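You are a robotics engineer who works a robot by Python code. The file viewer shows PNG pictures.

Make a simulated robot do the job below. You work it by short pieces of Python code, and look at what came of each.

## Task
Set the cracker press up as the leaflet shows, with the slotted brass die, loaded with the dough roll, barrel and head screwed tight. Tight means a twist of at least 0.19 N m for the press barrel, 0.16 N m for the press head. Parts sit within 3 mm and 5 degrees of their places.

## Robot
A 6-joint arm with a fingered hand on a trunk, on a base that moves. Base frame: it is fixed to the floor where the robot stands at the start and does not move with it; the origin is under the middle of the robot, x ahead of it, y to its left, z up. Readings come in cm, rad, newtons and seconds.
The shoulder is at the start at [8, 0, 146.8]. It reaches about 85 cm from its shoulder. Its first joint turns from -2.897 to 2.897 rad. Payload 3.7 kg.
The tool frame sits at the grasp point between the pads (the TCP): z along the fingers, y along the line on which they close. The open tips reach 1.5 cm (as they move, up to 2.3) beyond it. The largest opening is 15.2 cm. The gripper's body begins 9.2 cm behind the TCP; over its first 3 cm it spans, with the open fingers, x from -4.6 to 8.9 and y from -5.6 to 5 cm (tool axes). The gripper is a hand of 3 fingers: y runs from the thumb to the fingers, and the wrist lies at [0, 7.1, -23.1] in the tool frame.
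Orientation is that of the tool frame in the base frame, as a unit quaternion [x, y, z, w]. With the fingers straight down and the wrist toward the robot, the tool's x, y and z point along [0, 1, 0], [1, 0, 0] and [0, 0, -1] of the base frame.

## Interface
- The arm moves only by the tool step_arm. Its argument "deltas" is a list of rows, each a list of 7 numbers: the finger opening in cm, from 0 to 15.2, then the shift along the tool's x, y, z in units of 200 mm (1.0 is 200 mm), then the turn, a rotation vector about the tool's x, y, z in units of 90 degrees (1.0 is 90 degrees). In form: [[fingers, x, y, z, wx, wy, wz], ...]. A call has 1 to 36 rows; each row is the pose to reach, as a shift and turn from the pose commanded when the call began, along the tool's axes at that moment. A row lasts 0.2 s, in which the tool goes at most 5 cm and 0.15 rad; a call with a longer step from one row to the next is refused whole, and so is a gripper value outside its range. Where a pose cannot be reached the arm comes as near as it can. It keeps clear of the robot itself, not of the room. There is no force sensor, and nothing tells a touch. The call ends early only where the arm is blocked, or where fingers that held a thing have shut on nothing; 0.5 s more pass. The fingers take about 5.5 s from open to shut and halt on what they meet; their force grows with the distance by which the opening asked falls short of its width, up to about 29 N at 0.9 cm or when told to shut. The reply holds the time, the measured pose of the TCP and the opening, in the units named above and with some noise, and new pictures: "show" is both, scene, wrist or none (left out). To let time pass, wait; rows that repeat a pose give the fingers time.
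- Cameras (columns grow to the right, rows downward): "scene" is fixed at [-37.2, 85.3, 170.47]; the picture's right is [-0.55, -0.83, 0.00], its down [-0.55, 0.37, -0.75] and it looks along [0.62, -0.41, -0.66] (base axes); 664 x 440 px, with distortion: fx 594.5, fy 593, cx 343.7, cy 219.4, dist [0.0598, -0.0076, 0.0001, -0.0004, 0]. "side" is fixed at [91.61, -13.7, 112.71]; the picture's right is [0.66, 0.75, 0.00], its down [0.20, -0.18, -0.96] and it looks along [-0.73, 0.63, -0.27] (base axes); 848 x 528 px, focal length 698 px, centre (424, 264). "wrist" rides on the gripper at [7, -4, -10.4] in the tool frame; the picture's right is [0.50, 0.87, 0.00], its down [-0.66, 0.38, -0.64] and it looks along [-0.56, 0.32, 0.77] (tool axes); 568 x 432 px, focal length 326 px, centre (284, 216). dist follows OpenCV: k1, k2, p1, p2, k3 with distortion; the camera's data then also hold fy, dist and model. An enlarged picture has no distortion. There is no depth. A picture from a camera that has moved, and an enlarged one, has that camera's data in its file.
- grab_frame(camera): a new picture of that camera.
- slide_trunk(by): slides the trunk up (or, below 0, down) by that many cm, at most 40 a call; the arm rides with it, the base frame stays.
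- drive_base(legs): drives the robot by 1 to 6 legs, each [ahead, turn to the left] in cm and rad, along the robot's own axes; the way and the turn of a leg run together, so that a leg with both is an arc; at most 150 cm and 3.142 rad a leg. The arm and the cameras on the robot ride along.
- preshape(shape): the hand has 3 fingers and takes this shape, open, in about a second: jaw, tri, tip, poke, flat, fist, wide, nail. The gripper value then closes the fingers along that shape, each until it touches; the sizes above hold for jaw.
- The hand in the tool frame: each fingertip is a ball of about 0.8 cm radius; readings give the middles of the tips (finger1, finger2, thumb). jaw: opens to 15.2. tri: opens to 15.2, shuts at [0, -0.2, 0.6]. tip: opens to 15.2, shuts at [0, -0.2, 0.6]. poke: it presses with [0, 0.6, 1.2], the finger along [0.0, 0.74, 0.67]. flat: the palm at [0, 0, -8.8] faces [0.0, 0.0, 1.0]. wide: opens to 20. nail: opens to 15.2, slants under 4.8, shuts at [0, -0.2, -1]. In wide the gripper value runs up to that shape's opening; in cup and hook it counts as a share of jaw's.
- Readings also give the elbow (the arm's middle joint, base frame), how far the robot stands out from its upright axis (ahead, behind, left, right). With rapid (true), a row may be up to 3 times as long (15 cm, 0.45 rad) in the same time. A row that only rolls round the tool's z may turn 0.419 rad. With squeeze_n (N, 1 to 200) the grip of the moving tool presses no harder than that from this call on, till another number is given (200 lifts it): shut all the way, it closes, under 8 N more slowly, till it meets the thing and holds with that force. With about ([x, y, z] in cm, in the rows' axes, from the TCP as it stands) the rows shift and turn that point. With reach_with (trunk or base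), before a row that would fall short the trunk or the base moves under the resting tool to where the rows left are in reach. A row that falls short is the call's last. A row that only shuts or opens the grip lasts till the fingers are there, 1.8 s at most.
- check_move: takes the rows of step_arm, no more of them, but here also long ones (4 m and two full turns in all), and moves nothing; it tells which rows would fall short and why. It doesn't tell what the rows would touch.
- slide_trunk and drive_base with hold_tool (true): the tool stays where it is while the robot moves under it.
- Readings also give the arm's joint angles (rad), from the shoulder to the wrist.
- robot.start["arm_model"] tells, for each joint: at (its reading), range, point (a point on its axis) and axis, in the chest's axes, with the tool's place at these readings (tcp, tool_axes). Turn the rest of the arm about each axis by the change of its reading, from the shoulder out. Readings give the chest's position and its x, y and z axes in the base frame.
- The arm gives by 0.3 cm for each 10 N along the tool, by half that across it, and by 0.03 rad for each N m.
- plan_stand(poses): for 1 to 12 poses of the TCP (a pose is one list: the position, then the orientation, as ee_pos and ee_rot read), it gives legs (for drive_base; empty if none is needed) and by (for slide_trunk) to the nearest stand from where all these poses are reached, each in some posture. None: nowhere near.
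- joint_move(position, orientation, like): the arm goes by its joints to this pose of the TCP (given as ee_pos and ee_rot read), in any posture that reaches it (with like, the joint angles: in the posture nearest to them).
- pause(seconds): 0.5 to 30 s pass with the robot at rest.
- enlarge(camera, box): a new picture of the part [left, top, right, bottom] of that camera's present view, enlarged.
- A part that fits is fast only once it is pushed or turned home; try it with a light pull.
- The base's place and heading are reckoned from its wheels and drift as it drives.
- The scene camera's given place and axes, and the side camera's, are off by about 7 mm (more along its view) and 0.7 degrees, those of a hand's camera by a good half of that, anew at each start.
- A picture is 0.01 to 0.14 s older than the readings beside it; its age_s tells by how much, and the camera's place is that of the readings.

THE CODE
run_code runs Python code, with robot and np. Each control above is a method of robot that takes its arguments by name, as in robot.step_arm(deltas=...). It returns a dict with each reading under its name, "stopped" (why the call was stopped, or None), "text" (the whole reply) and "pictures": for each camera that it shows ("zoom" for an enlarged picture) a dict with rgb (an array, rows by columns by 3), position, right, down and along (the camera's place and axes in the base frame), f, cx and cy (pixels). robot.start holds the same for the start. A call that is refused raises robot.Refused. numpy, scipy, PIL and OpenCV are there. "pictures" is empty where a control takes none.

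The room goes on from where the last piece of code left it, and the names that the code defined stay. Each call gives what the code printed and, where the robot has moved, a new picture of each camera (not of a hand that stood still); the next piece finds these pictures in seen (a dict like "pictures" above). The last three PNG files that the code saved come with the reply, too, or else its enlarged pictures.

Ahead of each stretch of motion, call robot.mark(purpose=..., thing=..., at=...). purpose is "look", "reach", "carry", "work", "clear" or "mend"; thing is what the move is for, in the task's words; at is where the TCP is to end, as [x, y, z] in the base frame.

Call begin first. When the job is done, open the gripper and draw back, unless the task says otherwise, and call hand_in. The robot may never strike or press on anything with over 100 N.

Request:
begin()

```text
The code runs in /workdir/runs/start0.
time: 0.0
ee_pos: [32.34, 5.64, 79.75]
ee_rot: [0.708, 0.706, 0.001, 0.0]
grip_width: 15.2
shape: jaw
fingertips: [[7.35, 4.17, 0.56], [-7.3, 4.11, 0.57], [0.0, -8.39, 0.58]]
joint angles: [-0.18, 0.124, 0.0, 1.173, 0.126, -1.983, 0.188]
elbow: [15.31, 1.34, 113.33]
trunk travel left (down, up): [-82.8, 1.2]
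robot x, y, heading: [0.04, 0.57, -0.0]
stands out: [44.9, 26.8, 30.4, 30.4]
chest position: [0.03, 0.04, 146.78]
chest axes: [[1.0, 0.0, 0.0], [0.0, 1.0, 0.0], [0.0, 0.0, 1.0]]
at 0 s; pictures: scene, wrist, side
```

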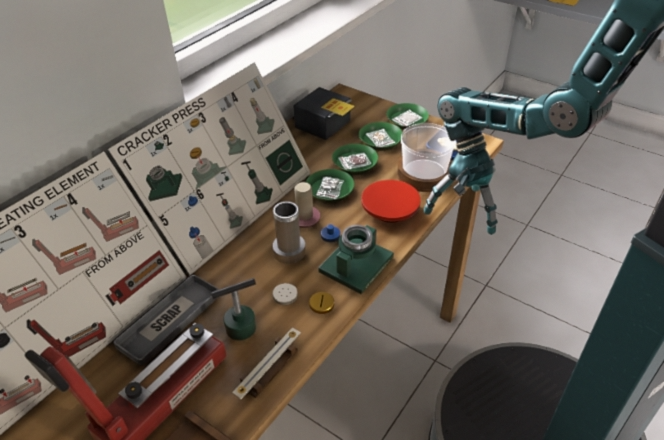

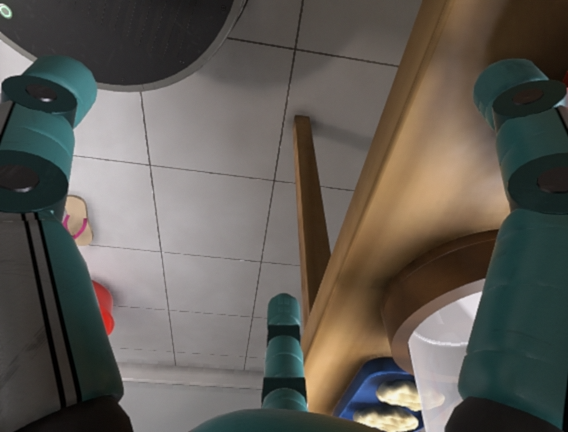

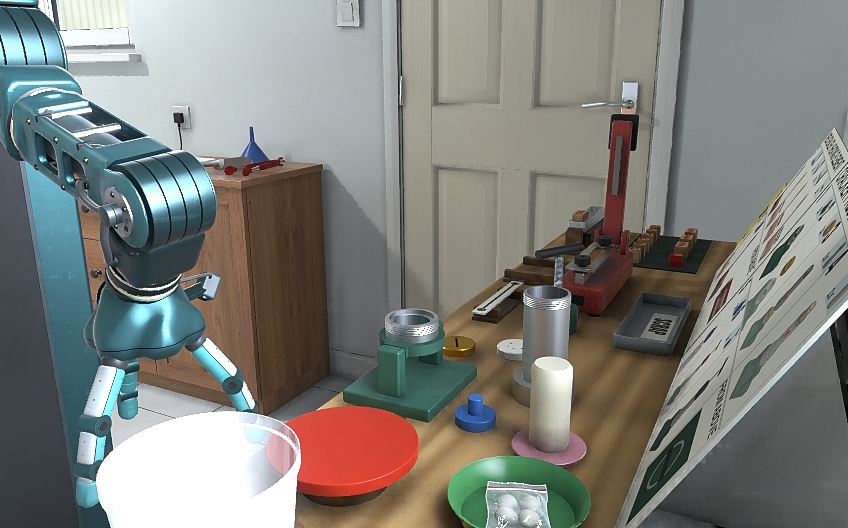

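```python
from PIL import Image
import json
print({k:v for k,v in robot.start.items() if k not in('pictures',)})
def zoom(cam,box,name):
    r=robot.enlarge(camera=cam,box=box)
    p=r['pictures']['zoom']
    Image.fromarray(np.asarray(p['rgb']).astype(np.uint8)).save(name)
    print(name,np.asarray(p['rgb']).shape,{k:v for k,v in p.items() if k!='rgb'})
    return p
z1=zoom('scene',[100,60,320,280],'z1.png')
z2=zoom('scene',[210,170,410,350],'z2.png')
z3=zoom('side',[330,230,630,480],'z3.png')
```

```text
{'stopped': None, 'text': 'time: 0.0\nee_pos: [32.34, 5.64, 79.75]\nee_rot: [0.708, 0.706, 0.001, 0.0]\ngrip_width: 15.2\nshape: jaw\nfingertips: [[7.35, 4.17, 0.56], [-7.3, 4.11, 0.57], [0.0, -8.39, 0.58]]\njoint angles: [-0.18, 0.124, 0.0, 1.173, 0.126, -1.983, 0.188]\nelbow: [15.31, 1.34, 113.33]\ntrunk travel left (down, up): [-82.8, 1.2]\nrobot x, y, heading: [0.04, 0.57, -0.0]\nstands out: [44.9, 26.8, 30.4, 30.4]\nchest position: [0.03, 0.04, 146.78]\nchest axes: [[1.0, 0.0, 0.0], [0.0, 1.0, 0.0], [0.0, 0.0, 1.0]]', 'time': 0.0, 'ee_pos': [32.34, 5.64, 79.75], 'ee_rot': [0.708, 0.706, 0.001, 0.0], 'grip_width': 15.2, 'shape': 'jaw', 'fingertips': [[7.35, 4.17, 0.56], [-7.3, 4.11, 0.57], [0.0, -8.39, 0.58]], 'joint angles': [-0.18, 0.124, 0.0, 1.173, 0.126, -1.983, 0.188], 'elbow': [15.31, 1.34, 113.33], 'trunk travel left (down, up)': [-82.8, 1.2], 'robot x, y, heading': [0.04, 0.57, -0.0], 'stands out': [44.9, 26.8, 30.4, 30.4], 'chest position': [0.03, 0.04, 146.78], 'chest axes': [[1.0, 0.0, 0.0], [0.0, 1.0, 0.0], [0.0, 0.0, 1.0]], 'arm_model': {'at': [-0.17925, 0.12322, 0.0, 1.17234, 0.12531, -1.98269, 0.18867], 'range': [[-2.86234, 2.86234], [-1.15192, 2.16421], [0.0, 0.0], [0.03491, 2.56563], [-2.86234, 2.86234], [-2.00713, 0.95993], [-3.00197, 3.00197]],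 'point': [[8.0, 0.0, 9.83], [8.0, 0.0, 0.01], [9.24, 0.22, -10.16], [15.55, 1.37, -33.44], [22.54, 2.63, -39.09], [39.39, 5.69, -43.92], [34.89, 5.69, -49.29]], 'axis': [[0.0, 0.0, -1.0], [0.1783, -0.984, 0.0], [0.0, 0.0, 0.0], [0.1783, -0.984, 0.0], [0.9469, 0.1716, -0.2718], [0.1435, -0.9823, -0.1204], [-0.6428, 0.0, -0.766]], 'slides': [False, False, False, False, False, False, False], 'tcp': [32.32, 5.68, -66.98], 'tool_axes': [[0.0002, 1.0, -0.0002], [1.0, -0.0002, 0.0], [0.0, -0.0002, -1.0]]}}
z1.png (441, 664, 3) {'position': array([-37.2 ,  85.3 , 170.47]), 'right': array([-0.5532, -0.833 ,  0.    ]), 'down': array([-0.5537,  0.3677, -0.7472]), 'along': array([ 0.6224, -0.4134, -0.6646]), 'f': 1191.4, 'cx': 597.2, 'cy': 318.7, 'age_s': 0.093}
z2.png (441, 664, 3) {'position': array([-37.2 ,  85.3 , 170.47]), 'right': array([-0.5532, -0.833 ,  0.    ]), 'down': array([-0.5537,  0.3677, -0.7472]), 'along': array([ 0.6224, -0.4134, -0.6646]), 'f': 1454.7, 'cx': 413.9, 'cy': 121.0, 'age_s': 0.093}
z3.png (528, 848, 3) {'position': array([ 91.61, -13.7 , 112.71]), 'right': array([0.6558, 0.7549, 0.    ]), 'down': array([ 0.2035, -0.1768, -0.963 ]), 'along': array([-0.727 ,  0.6316, -0.2696]), 'f': 1474.6, 'cx': 305.7, 'cy': 71.8, 'age_s': 0.087}
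at 0 s; pictures: z1.png, z2.png, z3.png
```

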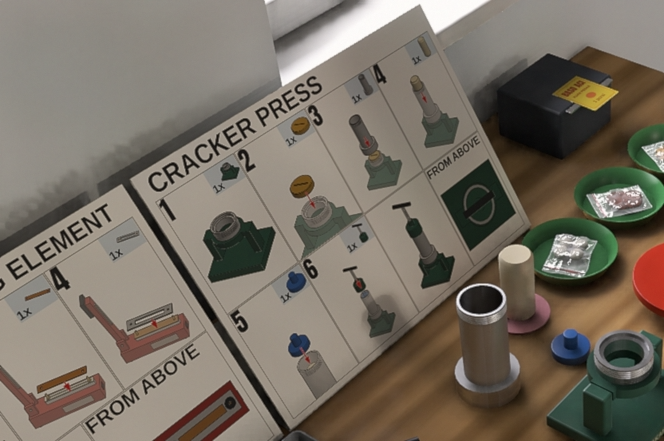

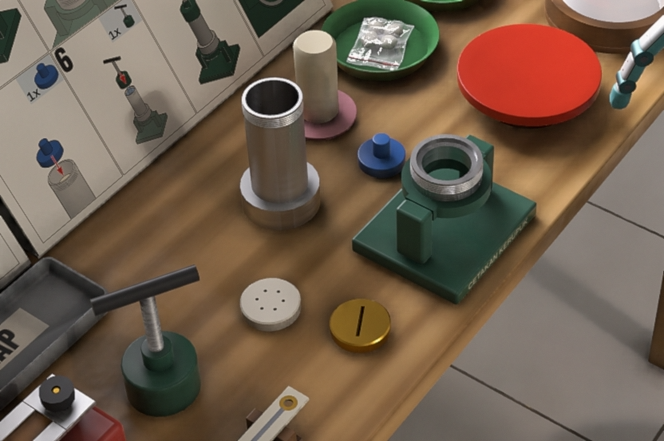

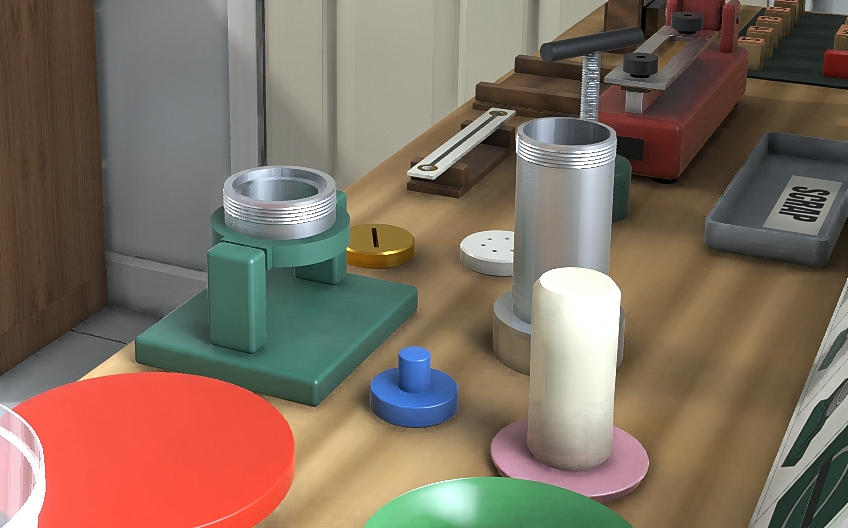

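```python
z1=zoom('scene',[115,110,225,220],'z1.png')
z2=zoom('scene',[190,70,300,170],'z2.png')
z3=zoom('scene',[225,125,315,205],'z3.png')
```

```text
z1.png (441, 664, 3) {'position': array([-37.2 ,  85.3 , 170.47]), 'right': array([-0.5532, -0.833 ,  0.    ]), 'down': array([-0.5537,  0.3677, -0.7472]), 'along': array([ 0.6224, -0.4134, -0.6646]), 'f': 2386.4, 'cx': 1024.0, 'cy': 438.1, 'age_s': 0.093}
z2.png (441, 664, 3) {'position': array([-37.2 ,  85.3 , 170.47]), 'right': array([-0.5532, -0.833 ,  0.    ]), 'down': array([-0.5537,  0.3677, -0.7472]), 'along': array([ 0.6224, -0.4134, -0.6646]), 'f': 2622.2, 'cx': 765.3, 'cy': 658.0, 'age_s': 0.093}
z3.png (441, 664, 3) {'position': array([-37.2 ,  85.3 , 170.47]), 'right': array([-0.5532, -0.833 ,  0.    ]), 'down': array([-0.5537,  0.3677, -0.7472]), 'along': array([ 0.6224, -0.4134, -0.6646]), 'f': 3271.0, 'cx': 736.3, 'cy': 519.8, 'age_s': 0.093}
at 0 s; pictures: z1.png, z2.png, z3.png
```

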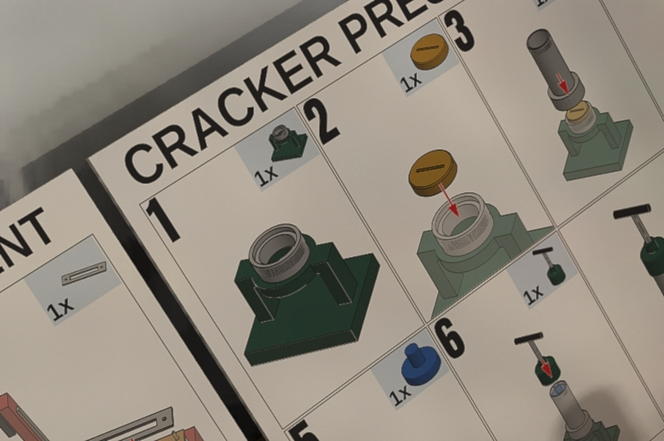

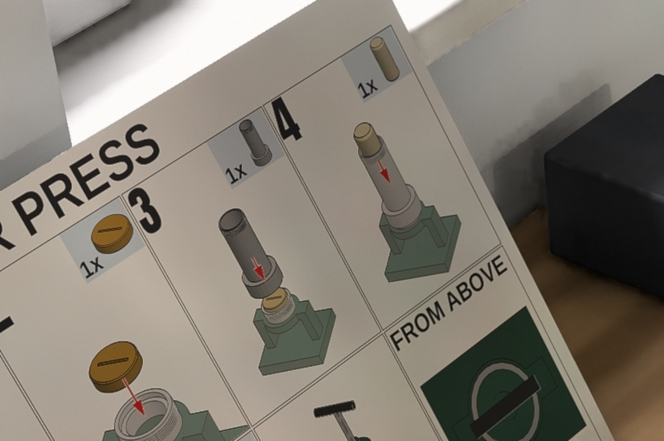

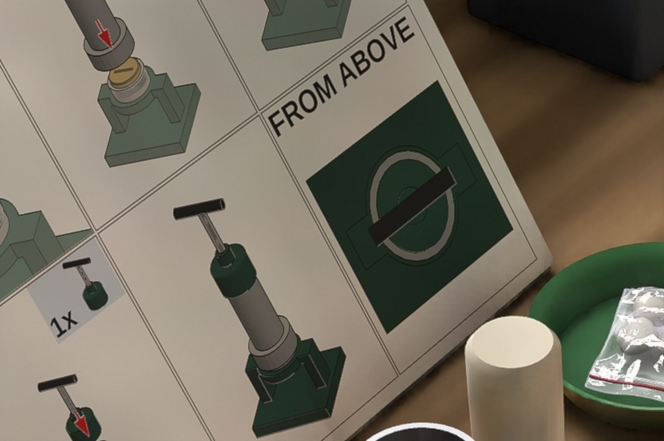

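```python
z1=zoom('scene',[155,170,265,280],'z1.png')
z2=zoom('scene',[300,215,410,295],'z2.png')
z3=zoom('side',[340,295,480,425],'z3.png')
```

```text
z1.png (441, 664, 3) {'position': array([-37.2 ,  85.3 , 170.47]), 'right': array([-0.5532, -0.833 ,  0.    ]), 'down': array([-0.5537,  0.3677, -0.7472]), 'along': array([ 0.6224, -0.4134, -0.6646]), 'f': 2379.4, 'cx': 864.3, 'cy': 197.7, 'age_s': 0.093}
z2.png (441, 664, 3) {'position': array([-37.2 ,  85.3 , 170.47]), 'right': array([-0.5532, -0.833 ,  0.    ]), 'down': array([-0.5537,  0.3677, -0.7472]), 'along': array([ 0.6224, -0.4134, -0.6646]), 'f': 3267.6, 'cx': 269.8, 'cy': 24.1, 'age_s': 0.093}
z3.png (528, 848, 3) {'position': array([ 91.61, -13.7 , 112.71]), 'right': array([0.6558, 0.7549, 0.    ]), 'down': array([ 0.2035, -0.1768, -0.963 ]), 'along': array([-0.727 ,  0.6316, -0.2696]), 'f': 2835.8, 'cx': 480.9, 'cy': -125.9, 'age_s': 0.087}
at 0 s; pictures: z1.png, z2.png, z3.png
```

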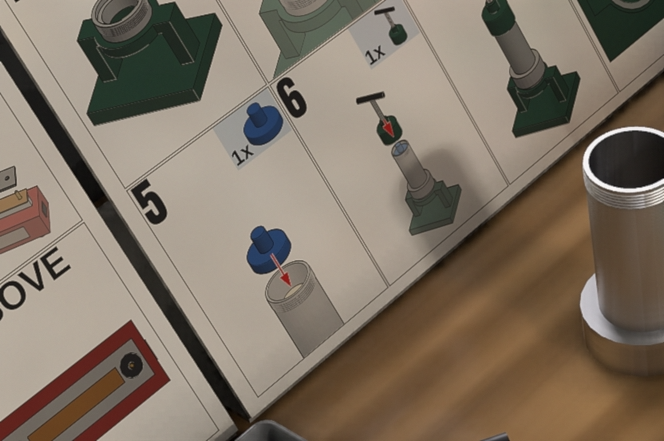

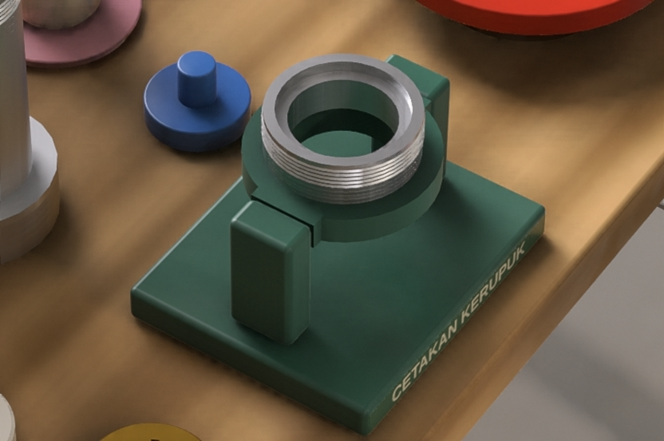

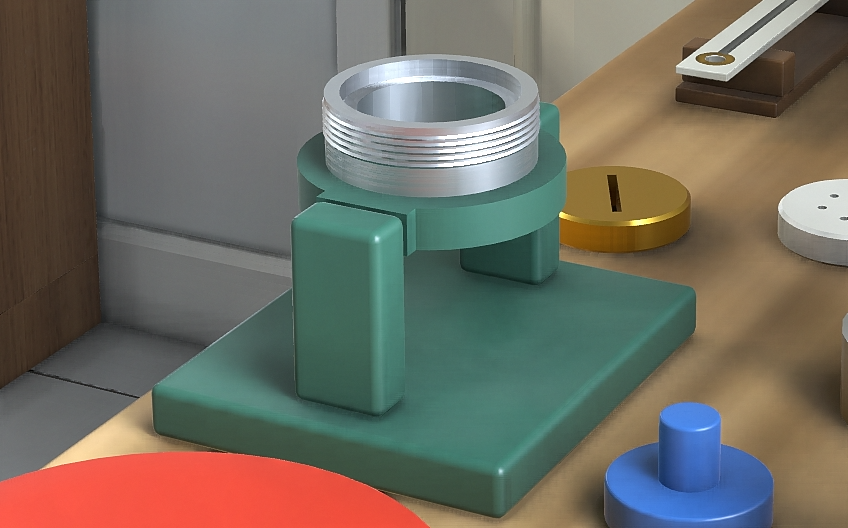

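```python
Z={}
Z['sc_stand']=z2; Z['sd_stand']=z3
def zoom(cam,box,name,q=False):
    r=robot.enlarge(camera=cam,box=box)
    p=r['pictures']['zoom']
    if name: Image.fromarray(np.asarray(p['rgb']).astype(np.uint8)).save(name)
    return p
Z['sc_dies']=zoom('scene',[260,268,350,328],'z1.png')
Z['sc_barrel']=zoom('scene',[245,175,365,270],'z2.png')
Z['sc_head']=zoom('scene',[185,270,295,345],'z3.png')
for k in Z: print(k,Z[k]['f'],Z[k]['cx'],Z[k]['cy'])
```

```text
sc_stand 3267.6 269.8 24.1
sd_stand 2835.8 480.9 -125.9
sc_dies 4364.3 615.6 -357.4
sc_barrel 2750.1 510.5 205.8
sc_head 3491.4 938.1 -296.5
at 0 s; pictures: z1.png, z2.png, z3.png
```

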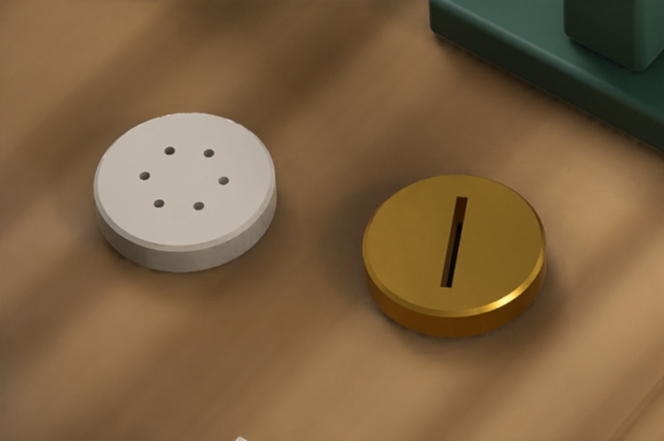

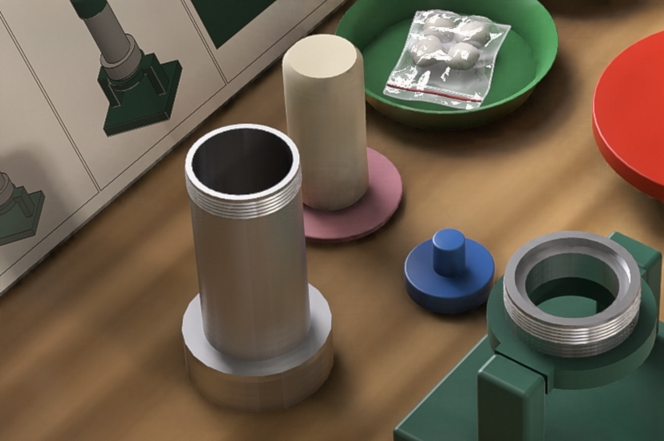

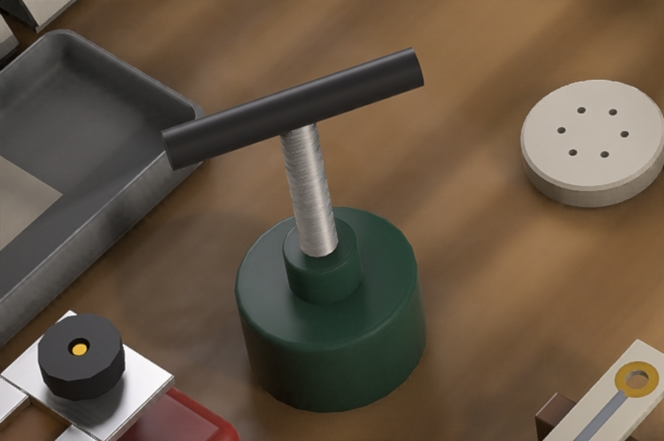

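```python
Z['sd_barrel']=zoom('side',[440,275,650,415],'z1.png')
Z['sd_dough']=zoom('side',[440,345,640,475],'z2.png')
Z['sd_head']=zoom('side',[480,230,650,340],'z3.png')
for k in Z: print(k,Z[k]['f'],Z[k]['cx'],Z[k]['cy'])
```

```text
sc_stand 3267.6 269.8 24.1
sd_stand 2835.8 480.9 -125.9
sc_dies 4364.3 615.6 -357.4
sc_barrel 2750.1 510.5 205.8
sc_head 3491.4 938.1 -296.5
sd_barrel 2633.2 -32.3 -41.5
sd_dough 2835.8 -47.1 -329.0
sd_head 3351.3 -252.8 163.2
at 0 s; pictures: z1.png, z2.png, z3.png
```

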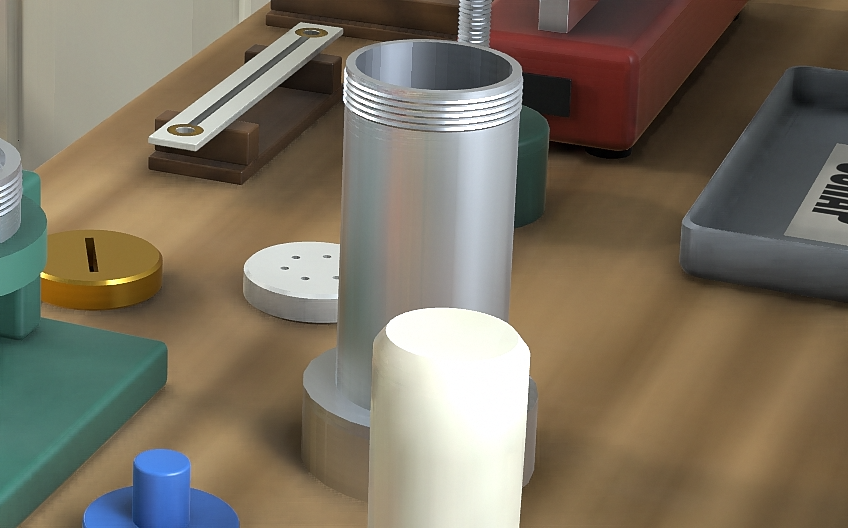

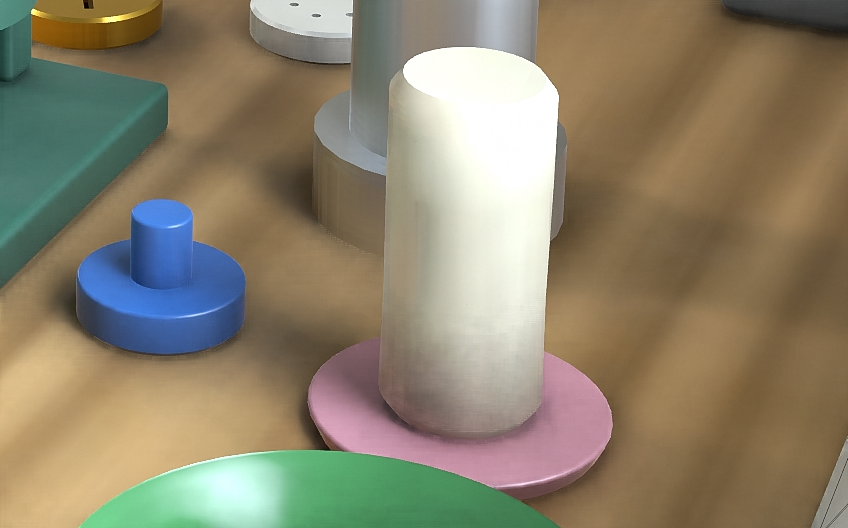

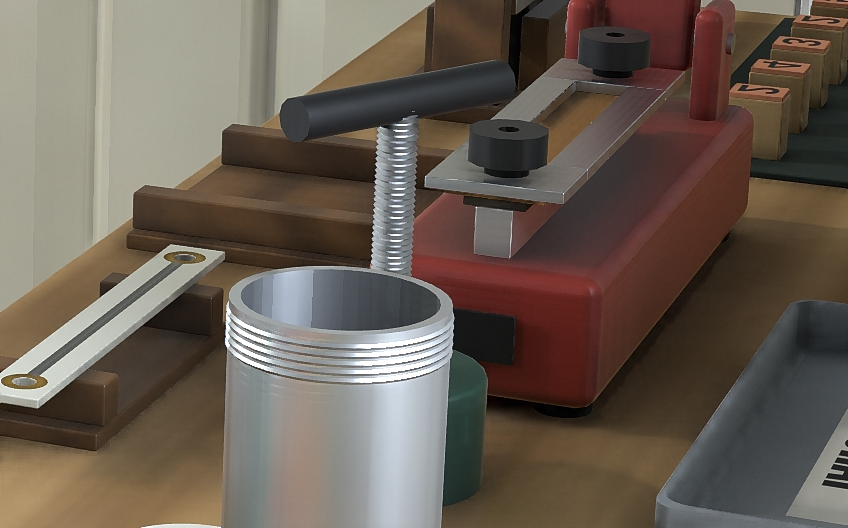

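```python
from scipy.spatial.transform import Rotation as R
from scipy.optimize import least_squares
def ray(p,u,v):
    d=np.array(p['along'])+np.array(p['right'])*(u-p['cx'])/p['f']+np.array(p['down'])*(v-p['cy'])/p['f']
    return np.array(p['position'],float),d/np.linalg.norm(d)
def proj(p,X):
    X=np.asarray(X,float)-np.array(p['position'])
    z=X@np.array(p['along'])
    return np.stack([p['cx']+p['f']*(X@np.array(p['right']))/z,p['cy']+p['f']*(X@np.array(p['down']))/z],-1)
def tri(*obs):
    A=np.zeros((3,3));b=np.zeros(3);rs=[]
    for p,u,v in obs:
        o,d=ray(p,u,v);M=np.eye(3)-np.outer(d,d);A+=M;b+=M@o;rs.append((o,M))
    X=np.linalg.solve(A,b)
    return X,[round(float(np.linalg.norm(M@(X-o))),3) for o,M in rs]
def onz(p,u,v,z):
    o,d=ray(p,u,v);return o+d*(z-o[2])/d[2]
np.set_printoptions(precision=3,suppress=True)
M={
'collar':[('sc_stand',343,111),('sd_stand',431,91)],
'pistontop':[('sc_stand',197,64),('sd_stand',690,414)],
'die':[('sc_dies',454,242),('sd_stand',614,193)],
'white':[('sc_dies',184,178),('sd_barrel',311,267)],
'barreltop':[('sc_barrel',243,162),('sd_barrel',434,68)],
'doughtop':[('sc_barrel',323,56),('sd_dough',475,73)],
'c1':[('sc_stand',132,293),('sd_stand',695,289)],
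'c2':[('sc_stand',545,207),('sd_stand',154,387)],
'h1':[('sc_head',419,67),('sd_head',294,119)],
'h2':[('sc_head',168,150),('sd_head',505,80)],
}
for k,o in M.items():
    print(k,*tri(*[(Z[a],u,v) for a,u,v in o]))
```

```text
collar [35.925 33.163 86.221] [0.216, 0.216]
pistontop [46.335 33.001 80.569] [0.325, 0.325]
die [30.612 45.282 78.421] [0.26, 0.26]
white [36.485 50.26  78.514] [0.449, 0.449]
barreltop [46.972 43.231 89.769] [0.513, 0.513]
doughtop [54.864 34.532 86.79 ] [0.514, 0.514]
c1 [38.305 41.218 78.865] [0.269, 0.269]
c2 [33.371 25.306 78.953] [0.019, 0.019]
h1 [33.585 57.44  88.802] [0.402, 0.402]
h2 [34.733 65.489 88.834] [0.389, 0.389]
at 0 s; pictures: none, as the robot has not moved
```

```python
Z['sc_hand0']=zoom('scene',[400,130,540,245],'z1.png')
Z['sd_hand0']=zoom('side',[40,260,300,520],'z2.png')
Z['sd_full0']=robot.start['pictures']['side'];Z['sc_full0']=robot.start['pictures']['scene'];Z['w0']=robot.start['pictures']['wrist']
for k in ['sd_full0','sc_full0','w0']: print({a:b for a,b in Z[k].items() if a!='rgb'})
Z['sc_all']=zoom('scene',[0,0,664,440],'z3.png')
print({a:b for a,b in Z['sc_all'].items() if a!='rgb'})
```

```text
{'position': array([ 91.61, -13.7 , 112.71]), 'right': array([0.656, 0.755, 0.   ]), 'down': array([ 0.203, -0.177, -0.963]), 'along': array([-0.727,  0.632, -0.27 ]), 'f': 698.2, 'cx': 424.0, 'cy': 264.0, 'age_s': 0.087}
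{'position': array([-37.2 ,  85.3 , 170.47]), 'right': array([-0.553, -0.833,  0.   ]), 'down': array([-0.554,  0.368, -0.747]), 'along': array([ 0.622, -0.413, -0.665]), 'f': 594.5, 'cx': 343.7, 'cy': 219.4, 'fy': 593.0, 'dist': array([ 0.06 , -0.008,  0.   , -0.   ,  0.   ]), 'model': 'radial', 'age_s': 0.093}
{'position': array([28.28, 12.67, 90.2 ]), 'right': array([ 0.866,  0.5  , -0.001]), 'down': array([ 0.383, -0.662,  0.644]), 'along': array([ 0.322, -0.558, -0.765]), 'f': 326.3, 'cx': 284.0, 'cy': 216.0, 'age_s': 0.083}
{'position': array([-37.2 ,  85.3 , 170.47]), 'right': array([-0.553, -0.833,  0.   ]), 'down': array([-0.554,  0.368, -0.747]), 'along': array([ 0.622, -0.413, -0.665]), 'f': 598.5, 'cx': 341.4, 'cy': 219.6, 'age_s': 0.093}
at 0 s; pictures: z1.png, z2.png, z3.png
```

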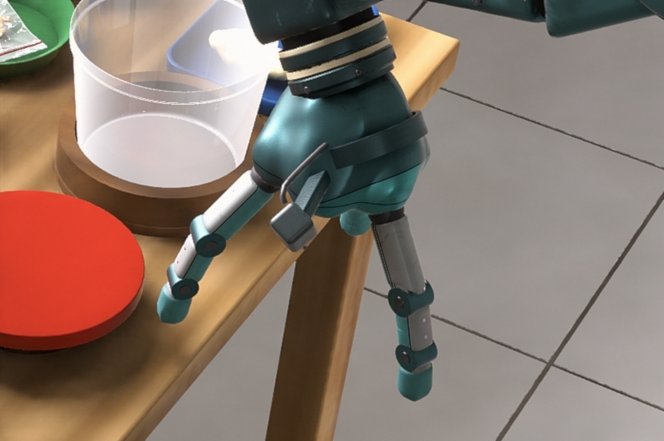

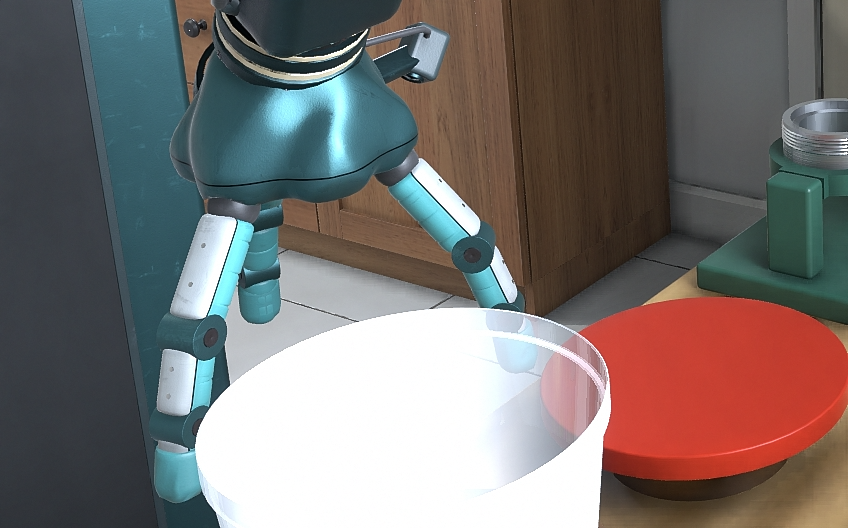

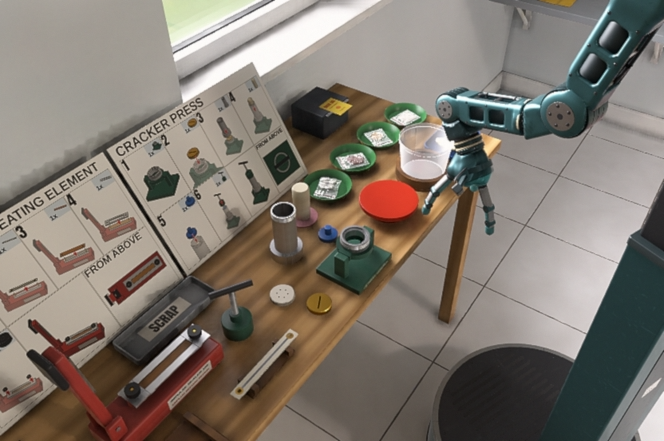

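```python
import cv2
def pose(r): return np.array(r['ee_pos'],float),R.from_quat(r['ee_rot']).as_matrix()
P0,R0=pose(robot.start)
tips0=P0+np.array(robot.start['fingertips'])@R0.T
print(tips0)
print(proj(Z['sc_hand0'],tips0));print(proj(Z['sd_hand0'],tips0));print(proj(Z['w0'],tips0))
print(tri((Z['sc_hand0'],173,306),(Z['sd_hand0'],516,352)))
print(tri((Z['sc_hand0'],415,383),(Z['sd_hand0'],260,303)))
print(tri((Z['sc_hand0'],354,220),(Z['sd_hand0'],177,478)))
# top view
def topview(p,z,x0,x1,y0,y1,s):
    xs=np.arange(x1,x0,-1/s);ys=np.arange(y1,y0,-1/s)
    X,Y=np.meshgrid(xs,ys,indexing='ij')
    uv=proj(p,np.stack([X,Y,np.full_like(X,z)],-1)).astype(np.float32)
    im=cv2.remap(np.asarray(p['rgb']).astype(np.uint8),uv[...,0]-0.5,uv[...,1]-0.5,cv2.INTER_CUBIC)
    return im
im=topview(Z['sc_all'],77.4,0,90,-20,100,8).copy()
for x in range(0,91,10): cv2.line(im,(0,(90-x)*8),(960,(90-x)*8),(255,255,0),1);cv2.putText(im,str(x),(2,(90-x)*8-2),0,0.45,(0,255,255),1)
for y in range(-20,101,10): cv2.line(im,((100-y)*8,0),((100-y)*8,720),(255,255,0),1);cv2.putText(im,str(y),((100-y)*8+2,12),0,0.45,(0,255,255),1)
Image.fromarray(im).save('top.png')
```

```text
[[36.532 12.979 79.206]
 [36.43  -1.671 79.175]
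 [23.951  5.665 79.158]]
[[175.476 355.115]
 [357.555 269.813]
 [412.755 430.092]]
[[517.295 359.51 ]
 [183.805 481.228]
 [262.313 312.31 ]]
[[503.107  92.397]
 [282.176 310.343]
 [ 68.497  92.834]]
(array([38.669, 11.773, 80.963]), [0.13, 0.13])
(array([25.715,  4.715, 80.818]), [0.433, 0.433])
(array([38.709, -2.688, 81.033]), [0.347, 0.347])
at 0 s; pictures: top.png
```

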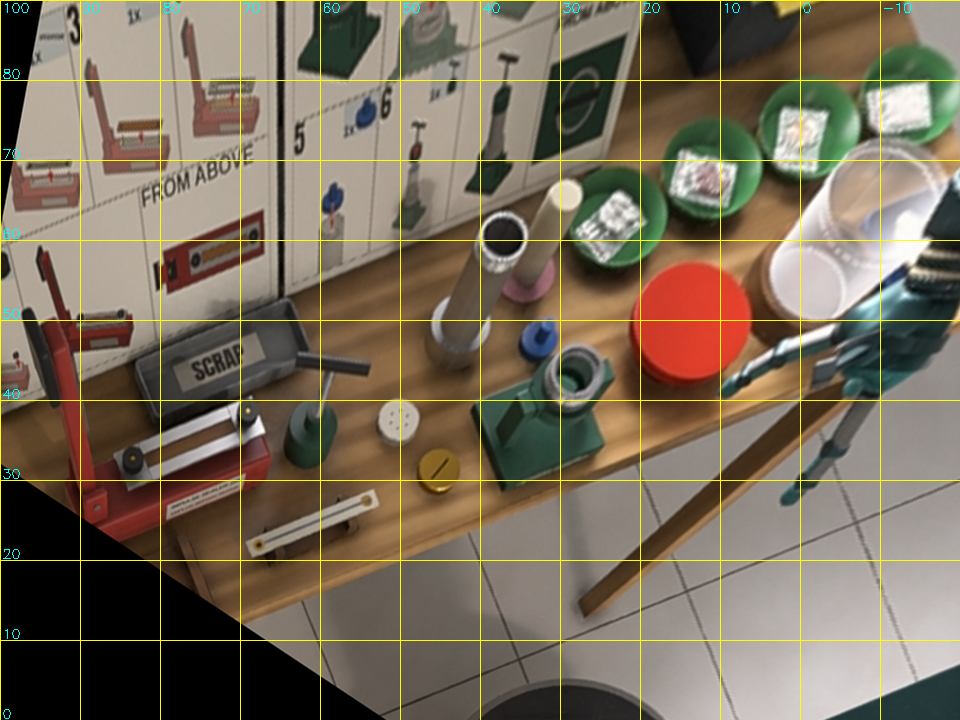

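```python
AM=robot.start['arm_model']
q_at=np.array(AM['at']);QR=np.array(AM['range']);JP=np.array(AM['point']);JA=np.array(AM['axis'])
JA=np.array([a/np.linalg.norm(a) if np.linalg.norm(a)>0 else a for a in JA])
TA=np.array(AM['tool_axes']).T
u_,s_,vt_=np.linalg.svd(TA);TA=u_@vt_
def rod(a,t):
    K=np.array([[0,-a[2],a[1]],[a[2],0,-a[0]],[-a[1],a[0],0]]);return np.eye(3)+np.sin(t)*K+(1-np.cos(t))*K@K
IDX=[0,1,3,4,5,6]
def fk(q,full=False):
    Rm=np.eye(3);t=np.zeros(3);ps=[];ax=[]
    for i in IDX:
        ps.append(Rm@JP[i]+t);ax.append(Rm@JA[i])
        Ri=rod(JA[i],q[i]-q_at[i]);ti=JP[i]-Ri@JP[i]
        t=Rm@ti+t;Rm=Rm@Ri
    p=Rm@np.array(AM['tcp'])+t
    if full: return p,Rm@TA,np.array(ps),np.array(ax)
    return p,Rm@TA
def ik(p,Rt,q0,chest=np.array([0,0,146.78]),lim=True,it=60):
    q=np.array(q0,float);p=np.array(p)-chest
    for k in range(it):
        pp,RR,ps,ax=fk(q,True)
        e=np.r_[p-pp,30*R.from_matrix(Rt@RR.T).as_rotvec()]
        if np.linalg.norm(e)<1e-3:break
        J=np.vstack([np.cross(ax,pp-ps).T,30*ax.T])
        dq=J.T@np.linalg.solve(J@J.T+0.5*np.eye(6),e)
        m=np.abs(dq).max()
        if m>0.3:dq*=0.3/m
        q[IDX]+=dq
        if lim:q=np.clip(q,QR[:,0],QR[:,1])
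    return q,np.linalg.norm(e)
def Rdown(yaw):
    # yaw (deg): heading of tool y in base frame
    a=np.radians(yaw);y=np.array([np.cos(a),np.sin(a),0]);z=np.array([0,0,-1.]);return np.stack([np.cross(y,z),y,z],1)
def scan(p,cz,cxy=(0,0),step=10):
    ch=np.array([cxy[0],cxy[1],cz]);az=np.degrees(np.arctan2(p[1]-ch[1],p[0]-ch[0]-8))
    s=''
    for d in range(-180,181,step):
        q0=np.array([-np.radians(az),0.5,0,0.9,0,-1.5,np.radians(d)*1.0]);
        best=1e9
        for sg in(1,-1):
            q0[6]=np.clip(sg*np.radians(d),-2.9,2.9)
            q,e=ik(p,Rdown(az+d),q0,ch)
            best=min(best,e)
            if e<0.05:break
        s+='#' if best<0.05 else '.'
    return round(az),s
pts={'die':[28.8,46.3,77.2],'seat':[34,34.2,86],'barrel':[45,44.3,86],'barrelon':[34,34.2,93],'barrelhi':[34,34.2,98],'dough':[52.8,35.6,84.5],'doughhi':[34,34.2,105],'piston':[44.3,34,78.5],'head':[32.3,62.5,79],'headhi':[32.3,62.5,102]}
for cz in (147.9,146.78,140,132):
    print(cz)
    for k,p in pts.items(): print('  %-9s'%k,*scan(p,cz))
```

```text
147.9
  die       66 .....................................
  seat      53 .###########.............###########.
  barrel    50 .....................................
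  barrelon  53 .#############.........#############.
  barrelhi  53 .##########...............##########.
  dough     38 .....................................
  doughhi   53 .########...................########.
  piston    43 .....................................
  head      69 .....................................
  headhi    69 .....................................
146.78
  die       66 .....................................
  seat      53 .############...........############.
  barrel    50 .....................................
  barrelon  53 .############...........############.
  barrelhi  53 .##########...............##########.
  dough     38 .....................................
  doughhi   53 .########...................########.
  piston    43 .....................................
  head      69 .....................................
  headhi    69 .....................................
140
  die       66 .####...........................####.
  seat      53 .############...........############.
  barrel    50 .###.............................###.
  barrelon  53 .#########.................#########.
  barrelhi  53 .########...................########.
  dough     38 .###.............................###.
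  doughhi   53 ..#####.......................#####..
  piston    43 .######.......................######.
  head      69 .....................................
  headhi    69 .....................................
132
  die       66 .#########.................#########.
  seat      53 .#########.................#########.
  barrel    50 .#######.....................#######.
  barrelon  53 .#######.....................#######.
  barrelhi  53 ..#####.......................#####..
  dough     38 .#######.....................#######.
  doughhi   53 .....................................
  piston    43 .###########.............###########.
  head      69 .....................................
  headhi    69 .#.................................#.
at 0 s; pictures: none, as the robot has not moved
```

```python
def zat(cam,X,mag,name=None,off=(0,0),p=None):
    # enlarge around the 3D point X
    if p is None: p={'scene':Z['sc_full0'],'side':Z['sd_full0']}[cam]
    H,W=np.asarray(p['rgb']).shape[:2]
    u,v=proj(p,X)+np.array(off);w=W/mag/2;h=H/mag/2
    u=np.clip(u,w,W-w);v=np.clip(v,h,H-h)
    return zoom(cam,[int(round(u-w)),int(round(v-h)),int(round(u+w)),int(round(v+h))],name)
def mosaic(ims,name,cols=3):
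    h=max(i.shape[0] for i in ims);w=max(i.shape[1] for i in ims);rows=(len(ims)+cols-1)//cols
    out=np.zeros((rows*h,cols*w,3),np.uint8)
    for k,i in enumerate(ims): out[k//cols*h:k//cols*h+i.shape[0],k%cols*w:k%cols*w+i.shape[1]]=i
    Image.fromarray(out).save(name)
Z['sc_t0']=zoom('scene',[405,165,515,238],'z1.png')
Z['sd_t0']=zoom('side',[50,380,270,517],'z2.png')
Z['w_t0']=zoom('wrist',[0,0,568,432],'z3.png')
for k in ['sc_t0','sd_t0','w_t0']: print({a:b for a,b in Z[k].items() if a!='rgb'},proj(Z[k],tips0))
```

```text
{'position': array([-37.2 ,  85.3 , 170.47]), 'right': array([-0.553, -0.833,  0.   ]), 'down': array([-0.554,  0.368, -0.747]), 'along': array([ 0.622, -0.413, -0.665]), 'f': 3581.0, 'cx': -366.0, 'cy': 328.0, 'age_s': 0.093} [[144.612 348.33 ]
 [431.228 214.054]
 [518.121 466.354]]
{'position': array([ 91.61, -13.7 , 112.71]), 'right': array([0.656, 0.755, 0.   ]), 'down': array([ 0.203, -0.177, -0.963]), 'along': array([-0.727,  0.632, -0.27 ]), 'f': 2690.9, 'cx': 1441.5, 'cy': -447.1, 'age_s': 0.087} [[789.215 219.808]
 [156.315 450.805]
 [305.308 130.233]]
{'position': array([28.28, 12.67, 90.2 ]), 'right': array([ 0.866,  0.5  , -0.001]), 'down': array([ 0.383, -0.662,  0.644]), 'along': array([ 0.322, -0.558, -0.765]), 'f': 326.3, 'cx': 284.0, 'cy': 216.0, 'age_s': 0.083} [[503.107  92.397]
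 [282.176 310.343]
 [ 68.497  92.834]]
at 0 s; pictures: z1.png, z2.png, z3.png
```

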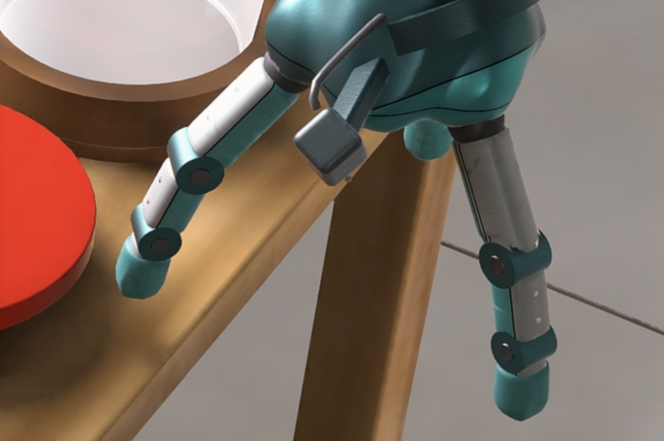

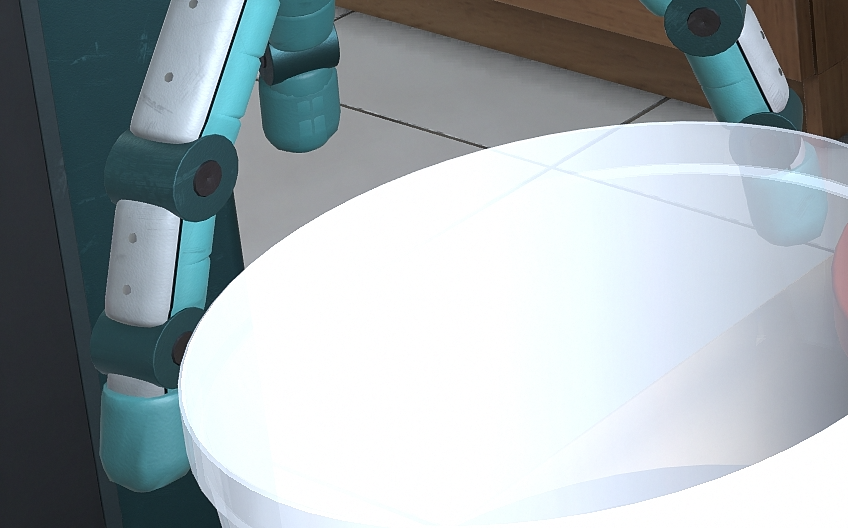

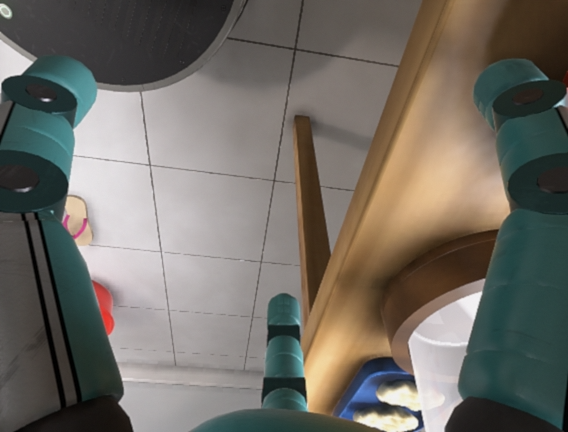

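```python
CAM={'sc':np.zeros(6),'sd':np.zeros(6),'w':np.zeros(6)}
def kind(name): return 'w' if name.startswith('w') else name[:2]
def cor(name,C=None):
    p=Z[name];c=(C or CAM)[kind(name)]
    A=np.stack([p['right'],p['down'],p['along']],1).astype(float)
    A2=A@R.from_rotvec(c[3:]).as_matrix()
    return dict(position=np.array(p['position'])+A@c[:3],right=A2[:,0],down=A2[:,1],along=A2[:,2],f=p['f'],cx=p['cx'],cy=p['cy'],rgb=p['rgb'])
KNOWN=[('sc_t0',tips0[0],141,278,3),('sc_t0',tips0[1],427,139,3),('sc_t0',tips0[2],522,400,3),
       ('sd_t0',tips0[0],788,215,4),('sd_t0',tips0[1],145,456,4),('sd_t0',tips0[2],300,122,4)]
names=list(M)
def unpack(x):
    return {'sc':x[:6],'sd':x[6:12],'w':np.zeros(6)},{n:x[12+3*i:15+3*i] for i,n in enumerate(names)}
def res(x):
    C,X=unpack(x);r=[]
    for k in('sc','sd'): r+=list(C[k]/np.array([.6,.6,1.0,.01,.01,.01]))
    for n,P,u,v,s in KNOWN: r+=list((proj(cor(n,C),P)-[u,v])/s)
    for n in names:
        for a,u,v in M[n]: r+=list((proj(cor(a,C),X[n])-[u,v])/(2 if n[0] not in 'ch' or n=='collar' else 4))
    r+=[(X['die'][2]-X['white'][2])/0.05,(X['c1'][2]-X['c2'][2])/0.1]
    return np.array(r)
x0=np.r_[np.zeros(12),np.concatenate([tri(*[(Z[a],u,v) for a,u,v in M[n]])[0] for n in names])]
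s=least_squares(res,x0);C,X=unpack(s.x);CAM.update(C);print(C,s.cost);print(X)
```

```text
{'sc': array([-0.006,  0.221,  1.46 , -0.018,  0.003,  0.001]), 'sd': array([-0.173, -0.146,  0.783, -0.007,  0.001,  0.001]), 'w': array([0., 0., 0., 0., 0., 0.])} 9.316153195435005
{'collar': array([34.078, 34.336, 85.082]), 'pistontop': array([44.502, 34.187, 79.208]), 'die': array([29.099, 46.207, 77.279]), 'white': array([35.039, 51.15 , 77.295]), 'barreltop': array([45.256, 44.308, 88.595]), 'doughtop': array([52.996, 35.786, 85.437]), 'c1': array([36.68 , 42.247, 77.638]), 'c2': array([31.529, 26.452, 77.651]), 'h1': array([32.257, 58.187, 87.745]), 'h2': array([33.558, 66.085, 87.755])}
at 0 s; pictures: none, as the robot has not moved
```

```python
from scipy.ndimage import map_coordinates,gaussian_filter1d
def zc(key,X,mag):
    cam={'sc':'scene','sd':'side'}[kind(key)]
    Z[key]=zat(cam,X,mag,p=cor(kind(key)+'_full0'));return Z[key]
def circ(c,r,th): return np.stack([c[0]+r*np.cos(th),c[1]+r*np.sin(th),np.full_like(th,c[2])],-1)
def overlay(name,circles=(),pts=(),sc=2,crop=None,uv=()):
    p=cor(name);im=cv2.resize(np.asarray(p['rgb']).astype(np.uint8),None,fx=sc,fy=sc,interpolation=cv2.INTER_CUBIC)
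    for c,r in circles:
        for q in proj(p,circ(c,r,np.linspace(0,2*np.pi,48,endpoint=False))): cv2.circle(im,(int(q[0]*sc),int(q[1]*sc)),1,(255,0,0),-1)
    for X in pts:
        q=proj(p,X);cv2.drawMarker(im,(int(q[0]*sc),int(q[1]*sc)),(255,0,255),0,10,1)
    for q in uv: cv2.circle(im,(int(q[0]*sc),int(q[1]*sc)),1,(0,255,0),-1)
    if crop is not None:
        X,w,h=crop;q=proj(p,X)*sc;a=int(max(0,q[0]-w/2));b=int(max(0,q[1]-h/2));im=im[b:b+h,a:a+w]
    return im
for k,Xc,m in [('die',[29.1,46.2,77],6),('col',[34.1,34.3,84],6),('pis',[44.5,34.2,77.5],6),('bar',[45.3,44.3,82],4),('dou',[53,35.8,81],4),('hea',[32.9,62.1,82],5)]:
    zc('sc_'+k,Xc,6 if k not in('bar','hea') else 5.5);zc('sd_'+k,Xc,m)
mosaic([overlay('sc_die'),overlay('sd_die')],'z1.png',1)
mosaic([overlay('sc_col'),overlay('sd_col')],'z2.png',1)
```

```text
at 0 s; pictures: none, as the robot has not moved
```

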